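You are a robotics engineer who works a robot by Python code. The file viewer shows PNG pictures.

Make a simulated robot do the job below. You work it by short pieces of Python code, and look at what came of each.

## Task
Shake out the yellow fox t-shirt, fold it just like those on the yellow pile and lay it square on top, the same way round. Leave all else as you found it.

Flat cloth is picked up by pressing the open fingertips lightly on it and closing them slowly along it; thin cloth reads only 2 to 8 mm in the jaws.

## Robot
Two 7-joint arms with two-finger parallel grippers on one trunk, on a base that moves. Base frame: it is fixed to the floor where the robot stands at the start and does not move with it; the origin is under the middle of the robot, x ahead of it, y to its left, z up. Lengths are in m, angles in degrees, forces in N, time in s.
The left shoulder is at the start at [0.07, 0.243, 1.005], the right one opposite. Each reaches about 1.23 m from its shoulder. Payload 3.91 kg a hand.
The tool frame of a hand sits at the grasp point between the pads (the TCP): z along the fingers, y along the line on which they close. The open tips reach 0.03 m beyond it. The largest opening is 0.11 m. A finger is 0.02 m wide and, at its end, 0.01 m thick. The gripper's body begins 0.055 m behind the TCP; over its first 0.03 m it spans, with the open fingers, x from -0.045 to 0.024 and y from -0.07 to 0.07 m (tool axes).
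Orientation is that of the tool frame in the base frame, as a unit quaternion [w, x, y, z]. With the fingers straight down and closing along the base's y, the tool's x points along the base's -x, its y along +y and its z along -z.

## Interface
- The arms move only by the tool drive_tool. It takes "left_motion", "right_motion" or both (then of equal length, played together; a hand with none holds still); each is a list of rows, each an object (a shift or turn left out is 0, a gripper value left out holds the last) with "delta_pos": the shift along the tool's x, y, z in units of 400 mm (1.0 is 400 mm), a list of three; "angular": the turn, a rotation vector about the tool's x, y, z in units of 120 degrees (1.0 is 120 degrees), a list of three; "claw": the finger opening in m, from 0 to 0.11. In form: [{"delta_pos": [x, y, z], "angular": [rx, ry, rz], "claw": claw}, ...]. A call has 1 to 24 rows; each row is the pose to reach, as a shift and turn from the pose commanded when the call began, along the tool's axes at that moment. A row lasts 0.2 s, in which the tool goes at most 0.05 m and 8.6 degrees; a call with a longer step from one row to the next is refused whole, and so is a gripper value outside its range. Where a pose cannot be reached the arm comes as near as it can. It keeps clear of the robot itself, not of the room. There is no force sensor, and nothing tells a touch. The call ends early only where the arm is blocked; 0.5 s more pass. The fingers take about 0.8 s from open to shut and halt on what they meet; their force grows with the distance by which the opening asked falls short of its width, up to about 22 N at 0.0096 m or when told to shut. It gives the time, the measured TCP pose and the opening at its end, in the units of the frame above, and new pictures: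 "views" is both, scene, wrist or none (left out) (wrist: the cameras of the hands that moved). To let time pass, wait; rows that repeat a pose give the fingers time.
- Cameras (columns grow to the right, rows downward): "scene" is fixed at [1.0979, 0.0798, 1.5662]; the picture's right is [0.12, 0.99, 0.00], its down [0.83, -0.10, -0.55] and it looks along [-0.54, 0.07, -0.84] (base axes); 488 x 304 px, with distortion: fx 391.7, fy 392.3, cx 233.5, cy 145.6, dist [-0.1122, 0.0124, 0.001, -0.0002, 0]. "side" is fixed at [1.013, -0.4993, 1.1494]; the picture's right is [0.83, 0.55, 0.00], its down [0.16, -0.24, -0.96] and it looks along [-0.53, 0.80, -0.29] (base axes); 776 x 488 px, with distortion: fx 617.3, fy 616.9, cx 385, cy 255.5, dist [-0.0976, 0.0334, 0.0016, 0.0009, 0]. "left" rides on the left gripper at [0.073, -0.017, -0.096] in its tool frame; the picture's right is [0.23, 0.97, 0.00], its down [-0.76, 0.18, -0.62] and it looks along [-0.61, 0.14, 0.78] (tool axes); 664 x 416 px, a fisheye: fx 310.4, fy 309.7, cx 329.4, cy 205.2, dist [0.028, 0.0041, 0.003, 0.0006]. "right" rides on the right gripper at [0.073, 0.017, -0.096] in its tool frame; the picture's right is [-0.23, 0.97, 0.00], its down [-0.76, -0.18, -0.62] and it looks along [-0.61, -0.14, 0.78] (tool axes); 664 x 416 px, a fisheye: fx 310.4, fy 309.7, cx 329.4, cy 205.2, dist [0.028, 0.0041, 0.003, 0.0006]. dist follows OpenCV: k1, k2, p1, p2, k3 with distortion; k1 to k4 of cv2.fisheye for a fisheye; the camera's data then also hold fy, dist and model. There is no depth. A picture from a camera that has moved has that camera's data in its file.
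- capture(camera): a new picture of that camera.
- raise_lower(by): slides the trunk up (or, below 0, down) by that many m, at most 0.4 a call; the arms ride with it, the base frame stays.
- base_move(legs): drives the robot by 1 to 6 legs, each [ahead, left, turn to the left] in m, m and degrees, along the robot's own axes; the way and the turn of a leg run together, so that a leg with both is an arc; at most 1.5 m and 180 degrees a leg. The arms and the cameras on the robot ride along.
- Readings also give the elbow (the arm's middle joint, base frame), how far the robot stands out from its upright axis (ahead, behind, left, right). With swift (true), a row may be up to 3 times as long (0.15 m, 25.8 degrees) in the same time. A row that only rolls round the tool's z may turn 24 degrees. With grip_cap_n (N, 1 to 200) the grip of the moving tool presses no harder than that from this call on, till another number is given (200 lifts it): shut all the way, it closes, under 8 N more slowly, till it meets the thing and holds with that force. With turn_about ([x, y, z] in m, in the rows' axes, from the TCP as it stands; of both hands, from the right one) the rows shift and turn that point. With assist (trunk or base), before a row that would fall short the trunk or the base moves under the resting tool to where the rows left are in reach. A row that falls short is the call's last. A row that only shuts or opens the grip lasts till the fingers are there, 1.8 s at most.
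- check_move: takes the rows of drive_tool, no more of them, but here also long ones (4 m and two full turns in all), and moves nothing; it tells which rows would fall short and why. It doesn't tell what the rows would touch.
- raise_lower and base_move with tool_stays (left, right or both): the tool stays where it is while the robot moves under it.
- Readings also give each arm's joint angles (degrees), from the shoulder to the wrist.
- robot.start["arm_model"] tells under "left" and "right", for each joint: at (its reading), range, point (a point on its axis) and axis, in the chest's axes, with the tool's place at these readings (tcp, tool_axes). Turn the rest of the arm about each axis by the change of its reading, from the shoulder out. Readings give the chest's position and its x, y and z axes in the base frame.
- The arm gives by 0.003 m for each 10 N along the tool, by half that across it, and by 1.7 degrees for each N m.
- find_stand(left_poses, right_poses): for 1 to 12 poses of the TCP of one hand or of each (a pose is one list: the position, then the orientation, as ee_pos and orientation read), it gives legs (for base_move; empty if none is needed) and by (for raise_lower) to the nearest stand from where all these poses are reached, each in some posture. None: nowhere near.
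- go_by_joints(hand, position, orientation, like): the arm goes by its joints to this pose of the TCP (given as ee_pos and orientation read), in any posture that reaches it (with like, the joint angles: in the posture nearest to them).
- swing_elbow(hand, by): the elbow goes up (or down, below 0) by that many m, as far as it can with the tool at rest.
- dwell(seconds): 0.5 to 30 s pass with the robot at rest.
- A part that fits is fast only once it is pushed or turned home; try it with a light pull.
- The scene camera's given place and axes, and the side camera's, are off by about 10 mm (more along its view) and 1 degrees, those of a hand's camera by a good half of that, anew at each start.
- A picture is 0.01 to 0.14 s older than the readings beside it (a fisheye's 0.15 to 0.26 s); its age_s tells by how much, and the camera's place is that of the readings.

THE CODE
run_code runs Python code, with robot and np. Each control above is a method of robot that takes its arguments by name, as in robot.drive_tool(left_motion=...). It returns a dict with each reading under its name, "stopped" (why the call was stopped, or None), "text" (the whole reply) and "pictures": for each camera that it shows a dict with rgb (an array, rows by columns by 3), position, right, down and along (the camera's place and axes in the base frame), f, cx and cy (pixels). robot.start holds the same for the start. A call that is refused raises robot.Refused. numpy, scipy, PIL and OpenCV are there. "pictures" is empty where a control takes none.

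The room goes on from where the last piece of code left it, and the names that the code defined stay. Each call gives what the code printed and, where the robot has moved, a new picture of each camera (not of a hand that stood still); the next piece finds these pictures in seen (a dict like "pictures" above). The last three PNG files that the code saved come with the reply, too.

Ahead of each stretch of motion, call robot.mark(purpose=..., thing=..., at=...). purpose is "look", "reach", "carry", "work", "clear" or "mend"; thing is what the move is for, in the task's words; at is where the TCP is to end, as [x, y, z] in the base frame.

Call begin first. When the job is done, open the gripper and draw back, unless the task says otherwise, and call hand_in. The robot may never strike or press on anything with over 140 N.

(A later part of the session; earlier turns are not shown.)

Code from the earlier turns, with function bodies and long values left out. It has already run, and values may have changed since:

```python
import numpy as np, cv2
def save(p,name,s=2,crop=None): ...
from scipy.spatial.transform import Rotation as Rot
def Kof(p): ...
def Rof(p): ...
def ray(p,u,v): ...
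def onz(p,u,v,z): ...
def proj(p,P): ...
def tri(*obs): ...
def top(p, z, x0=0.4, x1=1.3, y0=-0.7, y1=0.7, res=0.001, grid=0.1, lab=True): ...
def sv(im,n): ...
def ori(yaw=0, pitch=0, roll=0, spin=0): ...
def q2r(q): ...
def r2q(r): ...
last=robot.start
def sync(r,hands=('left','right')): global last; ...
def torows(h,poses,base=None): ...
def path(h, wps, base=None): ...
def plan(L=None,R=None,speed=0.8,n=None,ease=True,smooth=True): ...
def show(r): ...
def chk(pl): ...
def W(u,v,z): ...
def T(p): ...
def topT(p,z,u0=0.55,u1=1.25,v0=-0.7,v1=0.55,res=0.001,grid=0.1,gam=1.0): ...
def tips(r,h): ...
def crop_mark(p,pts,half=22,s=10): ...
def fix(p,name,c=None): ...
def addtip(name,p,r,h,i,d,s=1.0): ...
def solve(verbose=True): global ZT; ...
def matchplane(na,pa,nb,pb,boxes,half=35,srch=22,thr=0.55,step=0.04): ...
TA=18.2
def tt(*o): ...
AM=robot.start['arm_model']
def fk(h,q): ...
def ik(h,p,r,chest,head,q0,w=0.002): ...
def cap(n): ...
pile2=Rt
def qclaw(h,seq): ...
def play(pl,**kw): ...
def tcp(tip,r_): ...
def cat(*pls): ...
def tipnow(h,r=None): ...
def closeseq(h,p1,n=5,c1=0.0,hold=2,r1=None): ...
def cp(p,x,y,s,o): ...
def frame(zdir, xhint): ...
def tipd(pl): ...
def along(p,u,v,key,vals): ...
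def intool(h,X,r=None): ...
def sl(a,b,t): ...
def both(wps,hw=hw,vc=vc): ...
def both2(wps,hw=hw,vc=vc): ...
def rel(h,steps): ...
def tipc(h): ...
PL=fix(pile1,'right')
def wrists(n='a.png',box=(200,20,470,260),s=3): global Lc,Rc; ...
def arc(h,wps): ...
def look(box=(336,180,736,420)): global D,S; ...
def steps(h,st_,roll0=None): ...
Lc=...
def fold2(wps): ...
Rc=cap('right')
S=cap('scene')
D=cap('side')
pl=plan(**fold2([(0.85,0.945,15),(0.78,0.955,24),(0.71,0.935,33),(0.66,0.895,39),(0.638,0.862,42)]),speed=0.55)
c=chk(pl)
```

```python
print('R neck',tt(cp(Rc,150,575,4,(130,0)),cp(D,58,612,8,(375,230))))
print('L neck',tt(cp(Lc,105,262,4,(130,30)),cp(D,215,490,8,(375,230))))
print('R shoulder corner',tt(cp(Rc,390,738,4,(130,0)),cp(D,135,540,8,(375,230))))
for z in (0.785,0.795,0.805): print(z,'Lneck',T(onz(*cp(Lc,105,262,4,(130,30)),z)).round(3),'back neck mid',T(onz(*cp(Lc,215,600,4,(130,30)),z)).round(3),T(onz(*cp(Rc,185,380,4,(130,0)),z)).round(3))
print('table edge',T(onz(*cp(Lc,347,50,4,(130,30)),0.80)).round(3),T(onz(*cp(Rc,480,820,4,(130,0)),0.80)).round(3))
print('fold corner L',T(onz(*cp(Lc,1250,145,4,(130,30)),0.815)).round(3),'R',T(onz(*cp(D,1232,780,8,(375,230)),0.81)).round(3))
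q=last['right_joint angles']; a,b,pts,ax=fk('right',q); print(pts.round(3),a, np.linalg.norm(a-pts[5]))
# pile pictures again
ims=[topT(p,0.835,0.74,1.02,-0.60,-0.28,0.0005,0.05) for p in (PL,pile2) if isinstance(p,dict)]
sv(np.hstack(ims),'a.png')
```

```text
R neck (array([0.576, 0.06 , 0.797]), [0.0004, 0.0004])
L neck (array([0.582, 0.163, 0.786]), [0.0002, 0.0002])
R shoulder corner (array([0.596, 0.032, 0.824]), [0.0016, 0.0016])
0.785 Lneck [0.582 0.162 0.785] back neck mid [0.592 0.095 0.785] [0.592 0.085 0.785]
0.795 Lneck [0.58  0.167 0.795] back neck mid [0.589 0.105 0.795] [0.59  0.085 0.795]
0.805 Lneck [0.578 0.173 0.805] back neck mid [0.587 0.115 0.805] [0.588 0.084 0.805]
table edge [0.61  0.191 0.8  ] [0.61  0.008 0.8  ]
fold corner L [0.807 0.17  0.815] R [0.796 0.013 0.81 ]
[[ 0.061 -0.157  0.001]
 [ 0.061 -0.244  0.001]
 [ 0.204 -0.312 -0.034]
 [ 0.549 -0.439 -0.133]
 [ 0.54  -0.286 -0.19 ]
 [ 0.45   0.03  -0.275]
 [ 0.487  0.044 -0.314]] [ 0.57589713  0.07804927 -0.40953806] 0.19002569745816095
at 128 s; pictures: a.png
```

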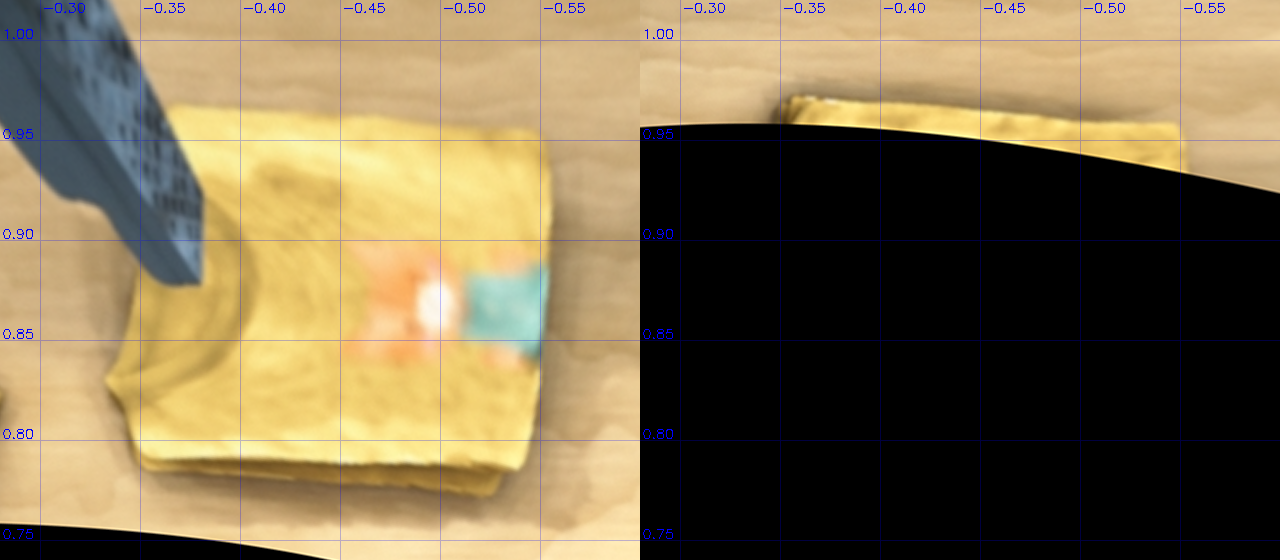

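```python
from scipy.optimize import minimize
def segd(a,b,c,d):
    s=np.linspace(0,1,25)[:,None]; P=a+(b-a)*s; Q=c+(d-c)*s
    return np.linalg.norm(P[:,None]-Q[None],axis=2).min()
def armgeo(h,q,chest,head):
    Rc_=Rot.from_euler('z',head,degrees=True); a,b,pts,ax=fk(h,q)
    f=lambda x:Rc_.apply(x)+chest
    return dict(sh=f(pts[1]),el=f(pts[3]),wr=f(pts[5]),tcp=f(a),body=f(a-b[:,2]*0.07),cam=f(a+b@np.array([0.073,0.017 if h=='right' else -0.017,-0.096])))
def clear(gl,gr):
    A=[('up',gl['sh'],gl['el'],0.07),('fore',gl['el'],gl['wr'],0.05),('hand',gl['wr'],gl['body'],0.045),('cam',gl['cam'],gl['cam'],0.022)]
    B=[('up',gr['sh'],gr['el'],0.07),('fore',gr['el'],gr['wr'],0.05),('hand',gr['wr'],gr['body'],0.045),('cam',gr['cam'],gr['cam'],0.022)]
    return sorted([(round(segd(a[1],a[2],b[1],b[2])-a[3]-b[3],3),a[0],b[0]) for a in A for b in B])[:2]
def chestat(u,v,hd,z=1.3035): 
    return W(u,v,z)+Rot.from_euler('z',TA+hd,degrees=True).apply([0.01,0,0])
def pairpose(uc,vc_,z,psi,pt,hw_=0.058,rl=-8,rr=14):
    l=np.array([-np.sin(np.radians(psi)),np.cos(np.radians(psi))])
    gl=ori(TA+psi,pt,rl,spin=-90); gr=ori(TA+psi,pt,rr,spin=-90)
    return (tcp(W(uc+hw_*l[0],vc_+hw_*l[1],z),gl),gl),(tcp(W(uc-hw_*l[0],vc_-hw_*l[1],z),gr),gr)
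def test(base,poses,qL,qR,z=1.3035):
    ch=chestat(*base,z); hd=TA+base[2]
    for ps in poses:
        (pL,rL),(pR,rR)=pairpose(*ps)
        a=ik('left',pL,rL,ch,hd,qL); b=ik('right',pR,rR,ch,hd,qR); qL,qR=a[0],b[0]
        print(ps,'L',a[0],a[1:3],'R',b[0],b[1:3],'elR',T(b[3]).round(2),clear(armgeo('left',qL,ch,hd),armgeo('right',qR,ch,hd))[0])
    return qL,qR
qL0=np.array(last['left_joint angles']);qR0=np.array(last['right_joint angles'])
print('now',clear(armgeo('left',qL0,np.array(last['chest position']),18),armgeo('right',qR0,np.array(last['chest position']),18)))
print('regrasp');qL1,qR1=test((-0.10,-0.05,0),[(0.52,0.105,0.85,0,50),(0.62,0.105,0.81,0,60),(0.66,0.105,0.90,0,35),(0.74,0.105,1.05,0,0)],qL0,qR0)
for base in [(0.03,-0.30,0),(0.10,-0.50,15),(0.15,-0.62,30),(0.2,-0.7,45)]:
    print('base',base)
    test(base,[(0.80,-0.35,1.10,base[2],0),(0.85,-0.45,1.10,60,0),(0.872,-0.53,1.05,87.5,0),(0.875,-0.47,0.98,87.5,-20),(0.88,-0.365,0.86,87.5,-40),(0.88,-0.365,0.86,87.5,-55)],qL1,qR1)
```

```text
now [(np.float64(0.043), 'hand', 'cam'), (np.float64(0.073), 'fore', 'cam')]
regrasp
(0.52, 0.105, 0.85, 0, 50) L [ 39.  61. -78. 132.   2. -62.  -6.] (np.float64(0.0), np.float64(0.0)) R [ 103.   -2. -144.  121. -161.   70.   63.] (np.float64(0.004), np.float64(1.7)) elR [ 0.5  -0.25  1.4 ] (np.float64(0.023), 'hand', 'cam')
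(0.62, 0.105, 0.81, 0, 60) L [ 38.  55. -76. 118. -11. -53.  -3.] (np.float64(0.0), np.float64(0.0)) R [  97.   -2. -144.  108. -161.   70.   56.] (np.float64(0.017), np.float64(7.7)) elR [ 0.51 -0.25  1.35] (np.float64(0.006), 'hand', 'cam')
(0.66, 0.105, 0.9, 0, 35) L [ 54.  54. -73. 117.  38. -64. -25.] (np.float64(0.0), np.float64(0.0)) R [ 110.    5. -142.  108. -142.   38.   45.] (np.float64(0.0), np.float64(0.0)) elR [ 0.49 -0.31  1.47] (np.float64(0.03), 'hand', 'cam')
(0.74, 0.105, 1.05, 0, 0) L [ 69.  41. -64.  93.  81. -96. -43.] (np.float64(0.0), np.float64(0.0)) R [  96.   18. -104.   84.  -76.   66.  -28.] (np.float64(0.0), np.float64(0.0)) elR [ 0.49 -0.43  1.36] (np.float64(0.015), 'hand', 'cam')
base (0.03, -0.3, 0)
(0.8, -0.35, 1.1, 0, 0) L [  72.   28.  -66.  100.   80. -100.  -22.] (np.float64(0.0), np.float64(0.0)) R [ 101.   41. -105.  103.  -76.   69.  -31.] (np.float64(0.0), np.float64(0.0)) elR [ 0.52 -0.87  1.38] (np.float64(0.031), 'hand', 'cam')
(0.85, -0.45, 1.1, 60, 0) L [  71.   14.  -65.   95.   66. -106.   42.] (np.float64(0.0), np.float64(0.0)) R [  96.   35. -100.   80.  -70.   89. -107.] (np.float64(0.0), np.float64(0.0)) elR [ 0.56 -0.82  1.35] (np.float64(0.024), 'hand', 'cam')
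(0.872, -0.53, 1.05, 87.5, 0) L [  69.    2.  -67.   83.   57. -106.   68.] (np.float64(0.0), np.float64(0.0)) R [  94.   33. -102.   72.  -75.   93. -140.] (np.float64(0.0), np.float64(0.0)) elR [ 0.57 -0.81  1.33] (np.float64(0.02), 'fore', 'fore')
(0.875, -0.47, 0.98, 87.5, -20) L [ 57.  12. -59.  92.  58. -89.  64.] (np.float64(0.0), np.float64(0.0)) R [  92.   21. -110.   67.  -83.   98. -131.] (np.float64(0.0), np.float64(0.0)) elR [ 0.62 -0.71  1.32] (np.float64(0.024), 'hand', 'cam')
(0.88, -0.365, 0.86, 87.5, -40) L [ 40.  23. -50.  94.  67. -69.  47.] (np.float64(0.0), np.float64(0.0)) R [  83.    1. -119.   45.  -90.  104. -128.] (np.float64(0.0), np.float64(0.0)) elR [ 0.64 -0.52  1.22] (np.float64(0.037), 'hand', 'cam')
(0.88, -0.365, 0.86, 87.5, -55) L [ 34.  22. -43.  92.  78. -62.  37.] (np.float64(0.0), np.float64(0.0)) R [  80.   -7. -126.   34.  -94.  112. -130.] (np.float64(0.0), np.float64(0.0)) elR [ 0.62 -0.45  1.19] (np.float64(0.035), 'hand', 'cam')
base (0.1, -0.5, 15)
(0.8, -0.35, 1.1, 15, 0) L [  71.   31.  -66.  108.   82. -101.  -18.] (np.float64(0.0), np.float64(0.0)) R [ 102.   43. -105.  111.  -77.   68.  -25.] (np.float64(0.0), np.float64(0.0)) elR [ 0.72 -0.94  1.39] (np.float64(0.028), 'hand', 'cam')
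(0.85, -0.45, 1.1, 60, 0) L [  70.   18.  -66.  106.   71. -105.   35.] (np.float64(0.0), np.float64(0.0)) R [  98.   44. -101.   97.  -70.   83.  -84.] (np.float64(0.0), np.float64(0.0)) elR [ 0.72 -0.95  1.36] (np.float64(0.028), 'hand', 'cam')
(0.872, -0.53, 1.05, 87.5, 0) L [  67.    6.  -69.   99.   61. -107.   65.] (np.float64(0.0), np.float64(0.0)) R [  95.   45. -102.   92.  -74.   88. -117.] (np.float64(0.0), np.float64(0.0)) elR [ 0.72 -0.95  1.34] (np.float64(0.032), 'hand', 'cam')
(0.875, -0.47, 0.98, 87.5, -20) L [ 55.  17. -61. 103.  64. -90.  57.] (np.float64(0.0), np.float64(0.0)) R [  93.   30. -109.   83.  -78.   97. -109.] (np.float64(0.0), np.float64(0.0)) elR [ 0.76 -0.83  1.32] (np.float64(0.024), 'hand', 'cam')
(0.88, -0.365, 0.86, 87.5, -40) L [ 40.  26. -52.  97.  76. -74.  35.] (np.float64(0.0), np.float64(0.0)) R [  84.    8. -116.   57.  -82.  106. -109.] (np.float64(0.0), np.float64(0.0)) elR [ 0.76 -0.62  1.23] (np.float64(0.035), 'hand', 'cam')
(0.88, -0.365, 0.86, 87.5, -55) L [ 34.  25. -45.  94.  87. -70.  26.] (np.float64(0.0), np.float64(0.0)) R [  85.   -2. -133.   47.  -74.  112. -112.] (np.float64(0.0), np.float64(0.0)) elR [ 0.74 -0.54  1.24] (np.float64(0.032), 'hand', 'cam')
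base (0.15, -0.62, 30)
(0.8, -0.35, 1.1, 30, 0) L [  71.   26.  -67.  108.   81. -101.  -13.] (np.float64(0.0), np.float64(0.0)) R [ 103.   49. -105.  114.  -78.   69.  -28.] (np.float64(0.0), np.float64(0.0)) elR [ 0.85 -0.94  1.38] (np.float64(0.027), 'hand', 'cam')
(0.85, -0.45, 1.1, 60, 0) L [  71.   14.  -68.  106.   73. -104.   25.] (np.float64(0.0), np.float64(0.0)) R [ 101.   55. -103.  107.  -72.   79.  -70.] (np.float64(0.0), np.float64(0.0)) elR [ 0.84 -0.99  1.36] (np.float64(0.032), 'hand', 'cam')
(0.872, -0.53, 1.05, 87.5, 0) L [  67.    3.  -71.  103.   63. -106.   57.] (np.float64(0.0), np.float64(0.0)) R [  97.   57. -105.  104.  -74.   84. -103.] (np.float64(0.0), np.float64(0.0)) elR [ 0.83 -1.01  1.34] (np.float64(0.028), 'hand', 'cam')
(0.875, -0.47, 0.98, 87.5, -20) L [ 56.  13. -64. 103.  68. -92.  47.] (np.float64(0.0), np.float64(0.0)) R [  95.   41. -111.   92.  -75.   94.  -96.] (np.float64(0.0), np.float64(0.0)) elR [ 0.87 -0.87  1.33] (np.float64(0.034), 'hand', 'cam')
(0.88, -0.365, 0.86, 87.5, -40) L [ 43.  20. -55.  92.  80. -80.  24.] (np.float64(0.0), np.float64(0.0)) R [  85.   19. -116.   66.  -75.  104.  -97.] (np.float64(0.0), np.float64(0.0)) elR [ 0.85 -0.66  1.25] (np.float64(0.029), 'hand', 'cam')
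(0.88, -0.365, 0.86, 87.5, -55) L [ 38.  19. -49.  88.  91. -79.  17.] (np.float64(0.0), np.float64(0.0)) R [  86.   10. -129.   56.  -68.  112.  -99.] (np.float64(0.0), np.float64(0.0)) elR [ 0.83 -0.58  1.25] (np.float64(0.036), 'hand', 'cam')
base (0.2, -0.7, 45)
(0.8, -0.35, 1.1, 45, 0) L [  72.   18.  -68.  106.   79. -101.   -7.] (np.float64(0.0), np.float64(0.0)) R [ 103.   59. -105.  118.  -78.   72.  -34.] (np.float64(0.0), np.float64(0.0)) elR [ 0.95 -0.92  1.37] (np.float64(0.027), 'hand', 'cam')
(0.85, -0.45, 1.1, 60, 0) L [  72.    7.  -71.  104.   74. -103.   16.] (np.float64(0.0), np.float64(0.0)) R [ 103.   68. -105.  116.  -75.   78.  -59.] (np.float64(0.0), np.float64(0.0)) elR [ 0.93 -1.    1.35] (np.float64(0.031), 'hand', 'cam')
(0.872, -0.53, 1.05, 87.5, 0) L [  67.   -2.  -74.  103.   64. -105.   49.] (np.float64(0.0), np.float64(0.0)) R [ 100.   71. -107.  114.  -76.   82.  -92.] (np.float64(0.0), np.float64(0.0)) elR [ 0.92 -1.03  1.33] (np.float64(0.027), 'hand', 'cam')
(0.875, -0.47, 0.98, 87.5, -20) L [ 56.   6. -67. 100.  70. -93.  38.] (np.float64(0.0), np.float64(0.0)) R [  96.   55. -112.  102.  -75.   92.  -86.] (np.float64(0.0), np.float64(0.0)) elR [ 0.96 -0.88  1.33] (np.float64(0.027), 'hand', 'cam')
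(0.88, -0.365, 0.86, 87.5, -40) L [ 46.  11. -59.  86.  82. -85.  15.] (np.float64(0.0), np.float64(0.0)) R [  85.   32. -116.   75.  -72.  102.  -87.] (np.float64(0.0), np.float64(0.0)) elR [ 0.94 -0.67  1.25] (np.float64(0.024), 'hand', 'cam')
(0.88, -0.365, 0.86, 87.5, -55) L [ 42.  10. -53.  81.  93. -86.  10.] (np.float64(0.0), np.float64(0.0)) R [  85.   25. -123.   67.  -67.  112.  -87.] (np.float64(0.0), np.float64(0.0)) elR [ 0.92 -0.61  1.25] (np.float64(0.024), 'hand', 'cam')
at 128 s; pictures: none, as the robot has not moved
```

```python
res=[]
for bu in (-0.10,-0.25):
  for bv in (-0.30,-0.15,-0.05,0.10):
    for cz in (1.0,1.1,1.2,1.3):
        ch=chestat(bu,bv,0,cz)
        (pL,rL),(pR,rR)=pairpose(0.625,0.104,0.83,0,68,rl=-12,rr=10)
        b=ik('right',pR,rR,ch,TA,np.array([70,15,-115,100,-150,60,20.]),w=0.01)
        a=ik('left',pL,rL,ch,TA,qL0)
        print(bu,bv,cz,'R',b[0],float(b[1]),float(b[2]),T(b[3]).round(2),'L',a[0],float(a[1]))
```

```text
-0.1 -0.3 1.0 R [  94.   -4. -104.  101. -156.   88.   19.] 0.0 0.0 [ 0.51 -0.47  1.03] L [ 54.  89. -66. 127.  24. -27. -19.] 0.0
-0.1 -0.3 1.1 R [  90.   -6. -111.   98. -161.   86.   25.] 0.0 0.0 [ 0.51 -0.45  1.09] L [ 47.  86. -69. 123.   0. -25.  -2.] 0.0
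-0.1 -0.3 1.2 R [  90.  -12. -123.   93. -161.   82.   36.] 0.0 0.0 [ 0.49 -0.41  1.18] L [ 36.  81. -68. 118. -20. -25.  13.] 0.0
-0.1 -0.3 1.3 R [  87.  -18. -134.   86. -161.   78.   46.] 0.0 0.0 [ 0.48 -0.35  1.25] L [ 26.  75. -63. 110. -36. -24.  23.] 0.0
-0.1 -0.15 1.0 R [  95.   12. -105.  116. -160.   88.   19.] 0.0 0.0 [ 0.51 -0.47  1.04] L [ 56.  75. -65. 134.  18. -48. -16.] 0.0
-0.1 -0.15 1.1 R [ 100.    5. -122.  113. -161.   83.   36.] 0.0 0.0 [ 0.51 -0.41  1.18] L [ 48.  73. -69. 130.   3. -44.  -8.] 0.0
-0.1 -0.15 1.2 R [ 102.   -6. -137.  108. -161.   79.   53.] 0.0 0.1 [ 0.5  -0.31  1.29] L [ 39.  69. -70. 124. -11. -41.  -0.] 0.0
-0.1 -0.15 1.3 R [  96.  -12. -144.  101. -161.   78.   59.] 0.005 1.9 [ 0.5  -0.26  1.33] L [ 32.  65. -70. 117. -24. -38.   8.] 0.0
-0.1 -0.05 1.0 R [ 100.   21. -111.  124. -161.   83.   23.] 0.0 0.0 [ 0.48 -0.46  1.08] L [ 57.  63. -67. 136.  15. -61. -15.] 0.0
-0.1 -0.05 1.1 R [ 114.    4. -138.  121. -161.   77.   54.] 0.0 0.2 [ 0.48 -0.31  1.3 ] L [ 49.  62. -70. 132.   2. -56. -10.] 0.0
-0.1 -0.05 1.2 R [ 108.   -3. -144.  115. -161.   78.   60.] 0.008 3.0 [ 0.49 -0.24  1.34] L [ 42.  60. -72. 126. -10. -52.  -4.] 0.0
-0.1 -0.05 1.3 R [  97.   -4. -144.  108. -161.   80.   57.] 0.018 7.5 [ 0.51 -0.24  1.34] L [ 35.  56. -74. 118. -22. -48.   2.] 0.0
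-0.1 0.1 1.0 R [ 120.   29. -134.  132. -161.   70.   37.] 0.007 2.8 [ 0.4  -0.38  1.23] L [ 60.  44. -71. 133.   9. -78. -14.] 0.0
-0.1 0.1 1.1 R [ 119.   16. -144.  129. -161.   73.   51.] 0.018 7.7 [ 0.45 -0.27  1.33] L [ 52.  44. -74. 130.  -1. -72. -12.] 0.0
-0.1 0.1 1.2 R [ 108.   13. -144.  123. -161.   77.   51.] 0.03 12.1 [ 0.48 -0.24  1.34] L [ 45.  43. -76. 124. -12. -66.  -8.] 0.0
-0.1 0.1 1.3 R [  99.   10. -144.  115. -161.   78.   51.] 0.039 16.4 [ 0.5  -0.22  1.36] L [ 39.  41. -79. 116. -21. -60.  -2.] 0.0
-0.25 -0.3 1.0 R [  94.   -4. -105.   84. -155.   72.   13.] 0.0 0.0 [ 0.36 -0.47  1.03] L [ 64.  74. -70. 109.  38. -28. -36.] 0.0
-0.25 -0.3 1.1 R [  89.   -5. -110.   81. -161.   70.   18.] 0.0 0.0 [ 0.36 -0.46  1.08] L [ 57.  72. -72. 106.  20. -23. -23.] 0.0
-0.25 -0.3 1.2 R [  88.  -11. -123.   76. -161.   65.   30.] 0.0 0.0 [ 0.35 -0.41  1.17] L [ 46.  68. -67. 101.   4. -19. -12.] 0.0
-0.25 -0.3 1.3 R [  85.  -17. -135.   68. -161.   61.   40.] 0.0 0.0 [ 0.33 -0.36  1.23] L [ 33.  62. -58.  93.  -8. -15.  -8.] 0.0
-0.25 -0.15 1.0 R [  95.   12. -106.   99. -159.   71.   14.] 0.0 0.0 [ 0.36 -0.47  1.04] L [ 63.  64. -68. 115.  25. -43. -26.] 0.0
-0.25 -0.15 1.1 R [  99.    6. -122.   96. -161.   67.   30.] 0.0 0.1 [ 0.36 -0.42  1.17] L [ 56.  62. -70. 112.  13. -38. -18.] 0.0
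-0.25 -0.15 1.2 R [ 102.   -6. -140.   91. -161.   63.   50.] 0.0 0.1 [ 0.35 -0.32  1.29] L [ 48.  59. -69. 107.   1. -34. -11.] 0.0
-0.25 -0.15 1.3 R [  94.  -10. -144.   84. -161.   62.   52.] 0.005 2.8 [ 0.35 -0.28  1.31] L [ 40.  54. -67. 100. -11. -30.  -5.] 0.0
-0.25 -0.05 1.0 R [  96.   22. -108.  107. -161.   68.   13.] 0.0 0.0 [ 0.33 -0.46  1.05] L [ 63.  55. -68. 117.  20. -53. -22.] 0.0
-0.25 -0.05 1.1 R [ 114.    2. -143.  104. -161.   59.   53.] 0.001 0.3 [ 0.33 -0.29  1.3 ] L [ 56.  53. -70. 113.   9. -48. -17.] 0.0
-0.25 -0.05 1.2 R [ 106.   -0. -144.   98. -161.   62.   53.] 0.008 4.0 [ 0.35 -0.27  1.32] L [ 49.  51. -71. 108.  -1. -43. -11.] 0.0
-0.25 -0.05 1.3 R [  96.   -2. -144.   91. -161.   63.   50.] 0.015 7.7 [ 0.36 -0.26  1.33] L [ 43.  48. -71. 101. -12. -38.  -5.] 0.0
-0.25 0.1 1.0 R [ 105.   35. -118.  114. -161.   59.   17.] 0.003 1.8 [ 0.27 -0.43  1.11] L [ 65.  40. -71. 115.  14. -65. -19.] 0.0
-0.25 0.1 1.1 R [ 112.   22. -138.  110. -161.   57.   37.] 0.013 7.2 [ 0.3  -0.32  1.27] L [ 58.  39. -73. 111.   5. -60. -15.] 0.0
-0.25 0.1 1.2 R [ 107.   14. -144.  105. -161.   59.   45.] 0.021 11.3 [ 0.34 -0.25  1.33] L [ 52.  38. -75. 106.  -4. -54. -11.] 0.0
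-0.25 0.1 1.3 R [  98.   11. -144.   98. -161.   59.   44.] 0.028 15.0 [ 0.35 -0.23  1.35] L [ 46.  35. -76.  99. -13. -49.  -5.] 0.0
at 128 s; pictures: none, as the robot has not moved
```

```python
def test2(base,cz,poses,qL,qR,verbose=True):
    ch=chestat(*base,cz); hd=TA+base[2]; worst=0
    for ps in poses:
        (pL,rL),(pR,rR)=pairpose(*ps)
        a=ik('left',pL,rL,ch,hd,qL,w=0.01); b=ik('right',pR,rR,ch,hd,qR,w=0.01); qL,qR=a[0],b[0]
        cl=clear(armgeo('left',qL,ch,hd),armgeo('right',qR,ch,hd))[0]
        if verbose: print('  ',ps[:5],'L',a[0],float(a[1]),'R',b[0],float(b[1]),'elR',T(b[3]).round(2),float(cl[0]),cl[1:])
P=[(0.54,0.104,0.83,0,65,0.058,-12,10),(0.625,0.104,0.83,0,68,0.058,-12,10),(0.68,0.104,0.93,0,35,0.058,-12,10),(0.77,0.104,1.06,0,5,0.058,-12,10),(0.83,-0.2,1.10,45,0,0.058,-12,10),(0.872,-0.53,1.06,87.5,0,0.058,-12,10),(0.88,-0.375,0.86,87.5,-48,0.058,-12,10)]
for base,cz in [((0.0,-0.33,0),1.2),((0.02,-0.42,0),1.2),((0.02,-0.42,15),1.2),((0.02,-0.42,15),1.3),((0.03,-0.50,25),1.25)]:
    print(base,cz); test2(base,cz,P,qL0,np.array([80,5,-115,100,-150,70,20.]))
```

```text
(0.0, -0.33, 0) 1.2
   (0.54, 0.104, 0.83, 0, 65) L [ 46.  99. -92. 132. -46. -28.  37.] 0.0 R [  83.  -17. -118.  104. -161.  100.   36.] 0.0 elR [ 0.57 -0.39  1.12] 0.03 ('hand', 'cam')
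   (0.625, 0.104, 0.83, 0, 68) L [ 49.  92. -89. 125. -41. -27.  34.] 0.0 R [  87.  -16. -121.   98. -161.   92.   37.] 0.0 elR [ 0.58 -0.4   1.16] 0.032 ('hand', 'cam')
   (0.68, 0.104, 0.93, 0, 35) L [ 64.  88. -76. 121.  72. -46. -55.] 0.0 R [  88.   -6.  -99.   94. -129.   79.   13.] 0.0 elR [ 0.61 -0.48  1.18] 0.028 ('hand', 'cam')
   (0.77, 0.104, 1.06, 0, 5) L [ 81.  69. -72.  97.  97. -91. -62.] 0.0 R [ 88.  -8. -79.  69. -99.  89. -14.] 0.0 elR [ 0.6  -0.46  1.19] 0.034 ('hand', 'cam')
   (0.83, -0.2, 1.1, 45, 0) L [ 87.  45. -74. 105.  89. -92.  14.] 0.0 R [ 87.  12. -73.  71. -87. 103. -75.] 0.0 elR [ 0.61 -0.66  1.19] 0.021 ('hand', 'cam')
   (0.872, -0.53, 1.06, 87.5, 0) L [ 88.   7. -80.  84.  76. -96.  72.] 0.0 R [  87.   30.  -76.   69.  -90.  108. -138.] 0.0 elR [ 0.56 -0.81  1.19] 0.023 ('hand', 'fore')
   (0.88, -0.375, 0.86, 87.5, -48) L [ 55.  33. -64.  96.  83. -53.  52.] 0.0 R [  87.   -3. -118.   42.  -95.  112. -131.] 0.0 elR [ 0.61 -0.51  1.16] 0.024 ('hand', 'cam')
(0.02, -0.42, 0) 1.2
   (0.54, 0.104, 0.83, 0, 65) L [ 45. 105. -93. 126. -70. -23.  63.] 0.001 R [  77.  -20. -112.   97. -161.   98.   28.] 0.024 elR [ 0.57 -0.45  1.08] 0.055 ('hand', 'cam')
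   (0.625, 0.104, 0.83, 0, 68) L [ 47.  97. -89. 120. -64. -21.  59.] 0.0 R [  81.  -20. -115.   90. -161.   91.   29.] 0.016 elR [ 0.58 -0.45  1.12] 0.038 ('hand', 'cam')
   (0.68, 0.104, 0.93, 0, 35) L [ 58.  94. -71. 116. -96.  41. 110.] 0.0 R [  82.  -15.  -93.   84. -133.   84.    9.] 0.0 elR [ 0.6  -0.49  1.13] 0.028 ('hand', 'cam')
   (0.77, 0.104, 1.06, 0, 5) L [ 78.  74. -68.  93. -83.  93. 109.] 0.0 R [  84.  -19.  -72.   58. -107.   93.  -16.] 0.0 elR [ 0.59 -0.45  1.17] 0.038 ('hand', 'cam')
   (0.83, -0.2, 1.1, 45, 0) L [ 137.   42. -144.  105.  -54.   56.  169.] 0.01 R [ 84.   4. -67.  68. -95. 106. -72.] 0.0 elR [ 0.63 -0.66  1.16] 0.03 ('hand', 'cam')
   (0.872, -0.53, 1.06, 87.5, 0) L [ 114.   14. -114.   94.  102.  -69.   73.] 0.0 R [  83.   24.  -69.   71.  -94.  112. -130.] 0.0 elR [ 0.6  -0.85  1.15] 0.029 ('hand', 'cam')
   (0.88, -0.375, 0.86, 87.5, -48) L [  82.   45. -101.  101.  110.  -30.   42.] 0.0 R [  87.  -13. -124.   34.  -87.  112. -131.] 0.0 elR [ 0.61 -0.52  1.16] 0.025 ('hand', 'cam')
(0.02, -0.42, 15) 1.2
   (0.54, 0.104, 0.83, 0, 65) L [ 34.  87. -69. 122. -30. -11.  19.] 0.001 R [  80.  -11. -114.  100. -159.  105.   36.] 0.0 elR [ 0.61 -0.37  1.1 ] 0.032 ('hand', 'cam')
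   (0.625, 0.104, 0.83, 0, 68) L [ 45.  79. -75. 115. -22. -11.  10.] 0.0 R [  83.   -8. -116.   95. -161.   99.   35.] 0.0 elR [ 0.63 -0.4   1.12] 0.033 ('hand', 'cam')
   (0.68, 0.104, 0.93, 0, 35) L [ 61.  71. -67. 110.  79. -53. -71.] 0.0 R [  84.    2.  -94.   94. -132.   87.   16.] 0.0 elR [ 0.67 -0.48  1.15] 0.032 ('hand', 'cam')
   (0.77, 0.104, 1.06, 0, 5) L [ 81.  51. -69.  85.  94. -95. -72.] 0.0 R [  85.    1.  -74.   72. -103.   93.   -7.] 0.0 elR [ 0.67 -0.47  1.17] 0.021 ('hand', 'cam')
   (0.83, -0.2, 1.1, 45, 0) L [ 85.  33. -71.  98.  87. -95.   4.] 0.0 R [ 83.  25. -67.  81. -90. 105. -64.] 0.0 elR [ 0.69 -0.7   1.16] 0.029 ('hand', 'cam')
   (0.872, -0.53, 1.06, 87.5, 0) L [ 85.  -2. -77.  83.  73. -97.  65.] 0.0 R [  81.   46.  -68.   83.  -90.  111. -124.] 0.0 elR [ 0.63 -0.88  1.15] 0.029 ('hand', 'cam')
   (0.88, -0.375, 0.86, 87.5, -48) L [ 53.  20. -59.  91.  84. -63.  41.] 0.0 R [  91.   12. -122.   57.  -86.  112. -118.] 0.0 elR [ 0.69 -0.58  1.2 ] 0.023 ('hand', 'cam')
(0.02, -0.42, 15) 1.3
   (0.54, 0.104, 0.83, 0, 65) L [ -7.  74. -29. 115. -11.  -6. -12.] 0.0 R [  76.  -14. -122.   93. -161.  101.   42.] 0.0 elR [ 0.59 -0.35  1.16] 0.027 ('hand', 'cam')
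   (0.625, 0.104, 0.83, 0, 68) L [ 13.  68. -44. 108.  -7.  -6. -16.] 0.0 R [  80.  -12. -125.   88. -161.   94.   42.] 0.0 elR [ 0.61 -0.37  1.19] 0.023 ('hand', 'cam')
   (0.68, 0.104, 0.93, 0, 35) L [ 37.  64. -46. 107.  70. -54. -75.] 0.0 R [  84.    0. -105.   91. -133.   78.   23.] 0.0 elR [ 0.66 -0.46  1.24] 0.024 ('hand', 'cam')
   (0.77, 0.104, 1.06, 0, 5) L [ 63.  48. -52.  85.  81. -98. -74.] 0.0 R [  84.    3.  -84.   73. -101.   83.   -5.] 0.0 elR [ 0.67 -0.49  1.25] 0.041 ('hand', 'cam')
   (0.83, -0.2, 1.1, 45, 0) L [  64.   27.  -52.   99.   69. -104.   -1.] 0.0 R [ 83.  27. -78.  82. -88.  94. -65.] 0.0 elR [ 0.69 -0.72  1.25] 0.022 ('hand', 'cam')
   (0.872, -0.53, 1.06, 87.5, 0) L [  63.   -7.  -61.   84.   46. -109.   54.] 0.0 R [  81.   47.  -79.   84.  -88.  100. -126.] 0.0 elR [ 0.62 -0.9   1.25] 0.028 ('hand', 'cam')
   (0.88, -0.375, 0.86, 87.5, -48) L [ 34.   7. -36.  86.  65. -78.  28.] 0.0 R [  80.   11. -112.   49.  -98.  112. -119.] 0.0 elR [ 0.68 -0.56  1.2 ] 0.027 ('hand', 'cam')
(0.03, -0.5, 25) 1.25
   (0.54, 0.104, 0.83, 0, 65) L [ 48.  75. -80. 109.   4.   1. -20.] 0.0 R [  77.   -9. -116.   90. -158.  104.   39.] 0.0 elR [ 0.61 -0.36  1.12] 0.026 ('hand', 'cam')
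   (0.625, 0.104, 0.83, 0, 68) L [ 52.  67. -81. 101.   4.   1. -20.] 0.0 R [  79.   -6. -118.   86. -160.   98.   37.] 0.0 elR [ 0.63 -0.39  1.14] 0.033 ('hand', 'cam')
   (0.68, 0.104, 0.93, 0, 35) L [ 65.  59. -73.  98.  84. -51. -84.] 0.0 R [  82.    5.  -97.   88. -134.   85.   20.] 0.0 elR [ 0.69 -0.47  1.18] 0.022 ('hand', 'cam')
   (0.77, 0.104, 1.06, 0, 5) L [ 84.  40. -77.  72.  94. -91. -84.] 0.0 R [  83.    6.  -77.   71. -105.   89.   -3.] 0.0 elR [ 0.7  -0.48  1.2 ] 0.022 ('hand', 'cam')
   (0.83, -0.2, 1.1, 45, 0) L [ 86.  27. -78.  92.  88. -89.  -6.] 0.0 R [ 81.  32. -70.  84. -90. 100. -58.] 0.0 elR [ 0.74 -0.73  1.2 ] 0.025 ('hand', 'cam')
   (0.872, -0.53, 1.06, 87.5, 0) L [ 85.  -5. -82.  84.  74. -92.  60.] 0.0 R [  77.   55.  -70.   90.  -88.  105. -117.] 0.0 elR [ 0.68 -0.93  1.19] 0.027 ('hand', 'cam')
   (0.88, -0.375, 0.86, 87.5, -48) L [ 53.  15. -64.  83.  89. -64.  29.] 0.0 R [  87.   18. -119.   57.  -86.  112. -112.] 0.0 elR [ 0.73 -0.6   1.21] 0.027 ('hand', 'cam')
at 128 s; pictures: none, as the robot has not moved
```

```python
for base in [(-0.08,-0.20,0),(-0.10,-0.25,0),(-0.10,-0.25,10),(-0.08,-0.30,10),(-0.15,-0.28,10),(-0.05,-0.30,15)]:
  for cz in (1.3035,1.2):
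    print(base,cz); test2(base,cz,[(0.63,0.099,0.85,0,50,0.065,-8,14),(0.55,0.104,0.81,0,62,0.058,-14,8),(0.605,0.104,0.80,0,64,0.058,-14,8),(0.63,0.104,0.82,0,62,0.058,-14,8)],qL0,qR0)
```

```text
64) L [ 29.  70. -70. 116. -28. -32.  14.] 0.0 R [  88.  -12. -138.   97. -161.   81.   53.] 0.0 elR [ 0.51 -0.3   1.27] 0.026 ('hand', 'cam')
   (0.63, 0.104, 0.82, 0, 62) L [ 34.  70. -73. 116. -18. -31.   7.] 0.0 R [  91.  -11. -137.   97. -159.   77.   50.] 0.0 elR [ 0.52 -0.32  1.29] 0.024 ('hand', 'cam')
(-0.08, -0.2, 0) 1.2
   (0.63, 0.099, 0.85, 0, 50) L [ 50.  75. -73. 126.  25. -46. -20.] 0.0 R [  81.   10. -105.  108. -157.   76.   17.] 0.0 elR [ 0.52 -0.5   1.11] 0.044 ('hand', 'cam')
   (0.55, 0.104, 0.81, 0, 62) L [ 35.  81. -73. 131. -14. -36.   7.] 0.0 R [  88.   -3. -123.  110. -161.   91.   39.] 0.0 elR [ 0.53 -0.38  1.17] 0.028 ('hand', 'cam')
   (0.605, 0.104, 0.8, 0, 64) L [ 37.  76. -72. 125. -14. -34.   5.] 0.0 R [  91.   -5. -127.  105. -161.   85.   41.] 0.0 elR [ 0.53 -0.37  1.19] 0.019 ('hand', 'cam')
   (0.63, 0.104, 0.82, 0, 62) L [ 43.  76. -73. 123.  -3. -33.  -2.] 0.0 R [  93.   -3. -125.  104. -158.   81.   39.] 0.0 elR [ 0.53 -0.38  1.21] 0.035 ('hand', 'cam')
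(-0.1, -0.25, 0) 1.3035
   (0.63, 0.099, 0.85, 0, 50) L [ 45.  73. -76. 116.  16. -35. -16.] 0.0 R [  76.    3. -112.   95. -161.   70.   22.] 0.0 elR [ 0.5  -0.48  1.17] 0.038 ('hand', 'cam')
   (0.55, 0.104, 0.81, 0, 62) L [ 25.  77. -68. 118. -30. -28.  18.] 0.0 R [  84.  -12. -131.   96. -161.   84.   45.] 0.0 elR [ 0.49 -0.35  1.23] 0.033 ('hand', 'cam')
   (0.605, 0.104, 0.8, 0, 64) L [ 28.  72. -68. 112. -30. -26.  17.] 0.0 R [  85.  -14. -134.   90. -161.   79.   47.] 0.0 elR [ 0.49 -0.34  1.24] 0.021 ('hand', 'cam')
   (0.63, 0.104, 0.82, 0, 62) L [ 35.  72. -72. 111. -19. -25.  10.] 0.0 R [  87.  -12. -133.   90. -159.   75.   44.] 0.0 elR [ 0.49 -0.35  1.26] 0.033 ('hand', 'cam')
(-0.1, -0.25, 0) 1.2
   (0.63, 0.099, 0.85, 0, 50) L [ 51.  77. -73. 122.  29. -40. -24.] 0.0 R [  80.    5. -104.  101. -155.   75.   16.] 0.0 elR [ 0.5  -0.5   1.11] 0.035 ('hand', 'cam')
   (0.55, 0.104, 0.81, 0, 62) L [ 36.  84. -72. 126. -15. -29.   9.] 0.0 R [  85.   -6. -119.  104. -161.   90.   34.] 0.0 elR [ 0.5  -0.41  1.14] 0.034 ('hand', 'cam')
   (0.605, 0.104, 0.8, 0, 64) L [ 38.  79. -72. 120. -14. -27.   7.] 0.0 R [  87.   -7. -123.   98. -161.   84.   36.] 0.0 elR [ 0.5  -0.4   1.16] 0.032 ('hand', 'cam')
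   (0.63, 0.104, 0.82, 0, 62) L [ 44.  78. -74. 119.  -2. -27.  -2.] 0.0 R [  89.   -6. -121.   97. -158.   80.   34.] 0.0 elR [ 0.51 -0.41  1.18] 0.027 ('hand', 'cam')
(-0.1, -0.25, 10) 1.3035
   (0.63, 0.099, 0.85, 0, 50) L [ 51.  61. -79. 111.  23. -37. -27.] 0.0 R [  79.   13. -114.  101. -161.   73.   27.] 0.0 elR [ 0.54 -0.47  1.19] 0.05 ('hand', 'cam')
   (0.55, 0.104, 0.81, 0, 62) L [ 27.  64. -62. 115.  -7. -24. -12.] 0.0 R [  84.   -3. -131.  101. -161.   89.   48.] 0.0 elR [ 0.53 -0.33  1.23] 0.019 ('hand', 'cam')
   (0.605, 0.104, 0.8, 0, 64) L [ 30.  60. -63. 108.  -7. -22. -14.] 0.0 R [  86.   -4. -135.   96. -161.   83.   49.] 0.0 elR [ 0.53 -0.32  1.24] 0.033 ('hand', 'cam')
   (0.63, 0.104, 0.82, 0, 62) L [ 37.  60. -69. 107.   2. -23. -18.] 0.0 R [  88.   -2. -133.   95. -159.   80.   47.] 0.0 elR [ 0.53 -0.34  1.26] 0.035 ('hand', 'cam')
(-0.1, -0.25, 10) 1.2
   (0.63, 0.099, 0.85, 0, 50) L [ 56.  64. -75. 117.  34. -44. -33.] 0.0 R [  81.   16. -105.  107. -156.   78.   20.] 0.0 elR [ 0.55 -0.5   1.11] 0.049 ('hand', 'cam')
   (0.55, 0.104, 0.81, 0, 62) L [ 37.  70. -66. 123.   6. -28. -17.] 0.0 R [  85.    4. -120.  109. -161.   94.   37.] 0.0 elR [ 0.54 -0.39  1.14] 0.025 ('hand', 'cam')
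   (0.605, 0.104, 0.8, 0, 64) L [ 39.  65. -67. 116.   6. -26. -19.] 0.0 R [  88.    3. -124.  104. -161.   88.   39.] 0.0 elR [ 0.55 -0.38  1.17] 0.027 ('hand', 'cam')
   (0.63, 0.104, 0.82, 0, 62) L [ 46.  64. -70. 115.  15. -28. -24.] 0.0 R [  90.    5. -122.  103. -158.   84.   37.] 0.0 elR [ 0.55 -0.4   1.19] 0.024 ('hand', 'cam')
(-0.08, -0.3, 10) 1.3035
   (0.63, 0.099, 0.85, 0, 50) L [ 51.  66. -80. 111.  25. -32. -29.] 0.0 R [  76.    8. -110.   98. -161.   76.   25.] 0.0 elR [ 0.55 -0.48  1.16] 0.045 ('hand', 'cam')
   (0.55, 0.104, 0.81, 0, 62) L [ 20.  68. -56. 114.  -7. -18. -13.] 0.0 R [  81.   -6. -127.   97. -161.   91.   44.] 0.0 elR [ 0.54 -0.35  1.2 ] 0.022 ('hand', 'cam')
   (0.605, 0.104, 0.8, 0, 64) L [ 25.  63. -58. 108.  -6. -17. -15.] 0.0 R [  82.   -6. -131.   92. -161.   85.   45.] 0.0 elR [ 0.54 -0.35  1.21] 0.025 ('hand', 'cam')
   (0.63, 0.104, 0.82, 0, 62) L [ 34.  64. -65. 107.   3. -18. -19.] 0.0 R [  84.   -5. -129.   92. -159.   82.   43.] 0.0 elR [ 0.54 -0.36  1.23] 0.029 ('hand', 'cam')
(-0.08, -0.3, 10) 1.2
   (0.63, 0.099, 0.85, 0, 50) L [ 56.  69. -75. 117.  37. -39. -37.] 0.0 R [  80.   10. -104.  104. -155.   80.   20.] 0.0 elR [ 0.57 -0.5   1.11] 0.04 ('hand', 'cam')
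   (0.55, 0.104, 0.81, 0, 62) L [ 33.  75. -63. 122.   5. -22. -16.] 0.0 R [  82.   -0. -116.  105. -161.   96.   34.] 0.0 elR [ 0.55 -0.4   1.12] 0.026 ('hand', 'cam')
   (0.605, 0.104, 0.8, 0, 64) L [ 36.  70. -64. 116.   6. -21. -19.] 0.0 R [  85.   -1. -120.  100. -161.   90.   36.] 0.0 elR [ 0.55 -0.4   1.14] 0.023 ('hand', 'cam')
   (0.63, 0.104, 0.82, 0, 62) L [ 44.  69. -69. 114.  17. -23. -26.] 0.0 R [  87.    1. -118.   99. -158.   87.   34.] 0.0 elR [ 0.56 -0.41  1.16] 0.032 ('hand', 'cam')
(-0.15, -0.28, 10) 1.3035
   (0.63, 0.099, 0.85, 0, 50) L [ 55.  59. -81. 104.  30. -33. -33.] 0.0 R [  75.   11. -108.   93. -161.   69.   20.] 0.0 elR [ 0.49 -0.49  1.16] 0.039 ('hand', 'cam')
   (0.55, 0.104, 0.81, 0, 62) L [ 29.  62. -61. 108.   3. -20. -22.] 0.0 R [  83.   -3. -129.   94. -161.   84.   43.] 0.0 elR [ 0.48 -0.36  1.22] 0.028 ('hand', 'cam')
   (0.605, 0.104, 0.8, 0, 64) L [ 33.  57. -62. 101.   3. -17. -23.] 0.0 R [  84.   -4. -132.   88. -161.   78.   45.] 0.0 elR [ 0.48 -0.35  1.23] 0.025 ('hand', 'cam')
   (0.63, 0.104, 0.82, 0, 62) L [ 41.  57. -69. 100.  11. -19. -26.] 0.0 R [  86.   -3. -131.   87. -159.   75.   42.] 0.0 elR [ 0.48 -0.36  1.25] 0.022 ('hand', 'cam')
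(-0.15, -0.28, 10) 1.2
   (0.63, 0.099, 0.85, 0, 50) L [ 59.  62. -75. 110.  40. -40. -40.] 0.0 R [  82.   13. -104.   99. -154.   73.   17.] 0.0 elR [ 0.5  -0.5   1.12] 0.043 ('hand', 'cam')
   (0.55, 0.104, 0.81, 0, 62) L [ 38.  68. -64. 116.  15. -25. -27.] 0.0 R [  84.    3. -117.  101. -161.   89.   33.] 0.0 elR [ 0.49 -0.41  1.14] 0.027 ('hand', 'cam')
   (0.605, 0.104, 0.8, 0, 64) L [ 41.  63. -65. 109.  16. -23. -29.] 0.0 R [  87.    2. -121.   96. -161.   83.   35.] 0.0 elR [ 0.49 -0.4   1.16] 0.031 ('hand', 'cam')
   (0.63, 0.104, 0.82, 0, 62) L [ 48.  62. -69. 107.  24. -24. -34.] 0.0 R [  88.    4. -120.   95. -158.   79.   32.] 0.0 elR [ 0.5  -0.41  1.17] 0.037 ('hand', 'cam')
(-0.05, -0.3, 15) 1.3035
   (0.63, 0.099, 0.85, 0, 50) L [ 53.  62. -81. 112.  26. -34. -31.] 0.0 R [  77.   12. -112.  103. -161.   80.   30.] 0.0 elR [ 0.61 -0.46  1.18] 0.04 ('hand', 'cam')
   (0.55, 0.104, 0.81, 0, 62) L [ 25.  65. -61. 115.  -2. -18. -19.] 0.0 R [  80.   -2. -127.  101. -161.   96.   46.] 0.0 elR [ 0.58 -0.33  1.19] 0.016 ('hand', 'cam')
   (0.605, 0.104, 0.8, 0, 64) L [ 29.  61. -62. 108.  -2. -17. -21.] 0.0 R [  82.   -2. -130.   97. -161.   91.   47.] 0.0 elR [ 0.58 -0.33  1.21] 0.038 ('hand', 'cam')
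   (0.63, 0.104, 0.82, 0, 62) L [ 37.  61. -69. 108.   7. -18. -24.] 0.0 R [  84.   -0. -129.   97. -159.   87.   45.] 0.0 elR [ 0.59 -0.35  1.23] 0.031 ('hand', 'cam')
(-0.05, -0.3, 15) 1.2
   (0.63, 0.099, 0.85, 0, 50) L [ 57.  65. -76. 118.  37. -40. -38.] 0.0 R [  80.   15. -104.  109. -156.   85.   24.] 0.0 elR [ 0.61 -0.48  1.11] 0.043 ('hand', 'cam')
   (0.55, 0.104, 0.81, 0, 62) L [ 36.  72. -65. 123.  10. -23. -24.] 0.0 R [  81.    3. -116.  109. -161.  101.   37.] 0.0 elR [ 0.6  -0.38  1.11] 0.026 ('hand', 'cam')
   (0.605, 0.104, 0.8, 0, 64) L [ 38.  66. -66. 117.  11. -22. -26.] 0.0 R [  84.    4. -120.  105. -161.   96.   38.] 0.0 elR [ 0.6  -0.38  1.13] 0.025 ('hand', 'cam')
   (0.63, 0.104, 0.82, 0, 62) L [ 46.  65. -70. 115.  20. -24. -31.] 0.0 R [  86.    6. -118.  104. -159.   92.   36.] 0.0 elR [ 0.61 -0.4   1.15] 0.03 ('hand', 'cam')
at 128 s; pictures: none, as the robot has not moved
```

```python
print('wall base',[T(onz(S,x,y,0.0)).round(2) for x,y in ((270,30),(200,52),(60,97))])
P=[(0.63,0.099,0.85,0,50,0.065,-8,14),(0.55,0.104,0.81,0,62,0.058,-14,8),(0.605,0.104,0.80,0,63,0.058,-14,8),(0.63,0.104,0.82,0,62,0.058,-14,8),(0.68,0.104,0.93,0,35,0.058,-14,8),(0.77,0.104,1.06,0,10,0.058,-14,8),(0.83,-0.2,1.10,45,0,0.058,-14,8),(0.872,-0.53,1.06,87.5,0,0.058,-14,8),(0.88,-0.375,0.86,87.5,-48,0.058,-14,8),(0.885,-0.32,0.90,87.5,-48,0.058,-14,8)]
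for base,cz in [((-0.02,-0.26,0),1.3035),((-0.02,-0.28,10),1.3035),((-0.01,-0.30,12),1.27)]:
    print(base,cz); test2(base,cz,P,qL0,qR0)
save(S,'a.png',3)
```

```text
wall base [array([-0.54,  0.72, -0.  ]), array([-0.54,  0.26,  0.  ]), array([-0.54, -0.54,  0.  ])]
(-0.02, -0.26, 0) 1.3035
   (0.63, 0.099, 0.85, 0, 50) L [ 40.  80. -77. 123.   7. -35.  -7.] 0.0 R [  78.   -0. -115.  102. -161.   77.   29.] 0.0 elR [ 0.58 -0.47  1.18] 0.047 ('hand', 'cam')
   (0.55, 0.104, 0.81, 0, 62) L [ 27.  83. -79. 124. -44. -33.  31.] 0.0 R [  81.  -15. -130.  101. -161.   93.   46.] 0.0 elR [ 0.56 -0.34  1.21] 0.026 ('hand', 'cam')
   (0.605, 0.104, 0.8, 0, 63) L [ 30.  79. -78. 119. -40. -30.  29.] 0.0 R [  83.  -15. -132.   96. -161.   87.   47.] 0.0 elR [ 0.56 -0.34  1.22] 0.024 ('hand', 'cam')
   (0.63, 0.104, 0.82, 0, 62) L [ 34.  79. -78. 119. -32. -28.  23.] 0.0 R [  85.  -14. -131.   96. -159.   84.   45.] 0.0 elR [ 0.57 -0.35  1.24] 0.023 ('hand', 'cam')
   (0.68, 0.104, 0.93, 0, 35) L [ 54.  79. -74. 119.  58. -41. -44.] 0.0 R [  92.   -3. -114.   96. -129.   68.   22.] 0.0 elR [ 0.59 -0.44  1.31] 0.028 ('hand', 'cam')
   (0.77, 0.104, 1.06, 0, 10) L [ 70.  65. -69. 101.  89. -79. -58.] 0.0 R [ 90.  -0. -95.  78. -96.  76. -11.] 0.0 elR [ 0.59 -0.46  1.31] 0.022 ('hand', 'cam')
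   (0.83, -0.2, 1.1, 45, 0) L [ 76.  39. -71. 103.  78. -89.  16.] 0.0 R [ 89.  19. -88.  74. -83.  90. -80.] 0.0 elR [ 0.57 -0.65  1.3 ] 0.025 ('hand', 'cam')
   (0.872, -0.53, 1.06, 87.5, 0) L [ 78.  -1. -77.  75.  62. -94.  69.] 0.0 R [  88.   34.  -91.   67.  -86.   95. -144.] 0.0 elR [ 0.52 -0.77  1.29] 0.003 ('fore', 'fore')
   (0.88, -0.375, 0.86, 87.5, -48) L [ 47.  22. -59.  87.  73. -51.  48.] 0.0 R [  79.   -1. -114.   36. -107.  106. -136.] 0.0 elR [ 0.58 -0.46  1.19] 0.016 ('hand', 'fore')
   (0.885, -0.32, 0.9, 87.5, -48) L [ 48.  27. -57.  90.  76. -54.  47.] 0.0 R [  80.   -6. -113.   30. -106.  108. -138.] 0.0 elR [ 0.58 -0.41  1.2 ] 0.019 ('hand', 'fore')
(-0.02, -0.28, 10) 1.3035
   (0.63, 0.099, 0.85, 0, 50) L [ 47.  69. -78. 118.  18. -35. -23.] 0.0 R [  78.    8. -115.  105. -161.   81.   32.] 0.0 elR [ 0.62 -0.45  1.18] 0.048 ('hand', 'cam')
   (0.55, 0.104, 0.81, 0, 62) L [ 19.  73. -61. 120. -23. -22.   3.] 0.0 R [  80.   -7. -128.  103. -161.   97.   47.] 0.0 elR [ 0.59 -0.33  1.19] 0.028 ('hand', 'cam')
   (0.605, 0.104, 0.8, 0, 63) L [ 25.  68. -64. 114. -19. -21.  -1.] 0.0 R [  82.   -6. -131.   99. -161.   91.   48.] 0.0 elR [ 0.6  -0.33  1.21] 0.035 ('hand', 'cam')
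   (0.63, 0.104, 0.82, 0, 62) L [ 32.  68. -68. 114. -11. -21.  -5.] 0.0 R [  84.   -5. -129.   99. -159.   88.   46.] 0.0 elR [ 0.6  -0.34  1.23] 0.026 ('hand', 'cam')
   (0.68, 0.104, 0.93, 0, 35) L [ 53.  66. -68. 113.  62. -48. -54.] 0.0 R [  91.    6. -113.  100. -131.   72.   25.] 0.0 elR [ 0.63 -0.44  1.3 ] 0.031 ('hand', 'cam')
   (0.77, 0.104, 1.06, 0, 10) L [ 70.  51. -67.  94.  86. -83. -62.] 0.0 R [ 90.  10. -94.  83. -98.  77.  -6.] 0.0 elR [ 0.63 -0.47  1.31] 0.02 ('hand', 'cam')
   (0.83, -0.2, 1.1, 45, 0) L [ 75.  26. -69.  96.  75. -92.  11.] 0.0 R [ 89.  32. -88.  81. -83.  90. -75.] 0.0 elR [ 0.61 -0.67  1.3 ] 0.029 ('hand', 'cam')
   (0.872, -0.53, 1.06, 87.5, 0) L [ 76. -12. -75.  69.  58. -95.  63.] 0.0 R [  88.   48.  -90.   75.  -86.   95. -140.] 0.0 elR [ 0.54 -0.81  1.29] 0.022 ('fore', 'fore')
   (0.88, -0.375, 0.86, 87.5, -48) L [ 45.  10. -56.  80.  71. -58.  40.] 0.0 R [  80.   14. -111.   49. -106.  108. -128.] 0.0 elR [ 0.62 -0.52  1.2 ] 0.028 ('hand', 'cam')
   (0.885, -0.32, 0.9, 87.5, -48) L [ 47.  14. -54.  84.  74. -62.  40.] 0.0 R [  82.   10. -110.   46. -105.  111. -128.] 0.0 elR [ 0.63 -0.47  1.22] 0.032 ('hand', 'cam')
(-0.01, -0.3, 12) 1.27
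   (0.63, 0.099, 0.85, 0, 50) L [ 50.  70. -78. 120.  24. -35. -28.] 0.0 R [  76.   10. -109.  107. -161.   85.   27.] 0.0 elR [ 0.63 -0.47  1.13] 0.042 ('hand', 'cam')
   (0.55, 0.104, 0.81, 0, 62) L [ 21.  75. -60. 122. -15. -21.  -3.] 0.0 R [  79.   -5. -123.  105. -161.  100.   44.] 0.0 elR [ 0.61 -0.34  1.16] 0.029 ('hand', 'cam')
   (0.605, 0.104, 0.8, 0, 63) L [ 27.  70. -63. 116. -11. -19.  -7.] 0.0 R [  81.   -4. -126.  101. -161.   95.   44.] 0.0 elR [ 0.61 -0.35  1.17] 0.035 ('hand', 'cam')
   (0.63, 0.104, 0.82, 0, 62) L [ 35.  69. -68. 116.  -2. -20. -13.] 0.0 R [  83.   -2. -124.  101. -159.   92.   42.] 0.0 elR [ 0.62 -0.36  1.19] 0.022 ('hand', 'cam')
   (0.68, 0.104, 0.93, 0, 35) L [ 55.  65. -67. 114.  66. -51. -57.] 0.0 R [  89.    8. -107.  101. -131.   78.   22.] 0.0 elR [ 0.65 -0.46  1.25] 0.017 ('hand', 'cam')
   (0.77, 0.104, 1.06, 0, 10) L [ 73.  50. -66.  93.  88. -86. -63.] 0.0 R [  89.   11.  -89.   84. -100.   82.   -5.] 0.0 elR [ 0.65 -0.48  1.27] 0.022 ('hand', 'cam')
   (0.83, -0.2, 1.1, 45, 0) L [ 77.  26. -69.  97.  78. -93.  10.] 0.0 R [ 88.  33. -82.  83. -85.  94. -72.] 0.0 elR [ 0.63 -0.68  1.26] 0.034 ('hand', 'cam')
   (0.872, -0.53, 1.06, 87.5, 0) L [ 78. -12. -75.  71.  61. -96.  63.] 0.0 R [  86.   50.  -84.   79.  -87.   99. -136.] 0.0 elR [ 0.56 -0.83  1.25] 0.022 ('fore', 'fore')
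   (0.88, -0.375, 0.86, 87.5, -48) L [ 47.  11. -57.  83.  72. -60.  42.] 0.0 R [  82.   18. -109.   55. -106.  112. -125.] 0.0 elR [ 0.65 -0.55  1.19] 0.027 ('hand', 'cam')
   (0.885, -0.32, 0.9, 87.5, -48) L [ 49.  15. -55.  86.  75. -63.  41.] 0.0 R [  86.   12. -114.   52.  -99.  112. -125.] 0.0 elR [ 0.65 -0.49  1.22] 0.022 ('hand', 'cam')
at 128 s; pictures: a.png
```

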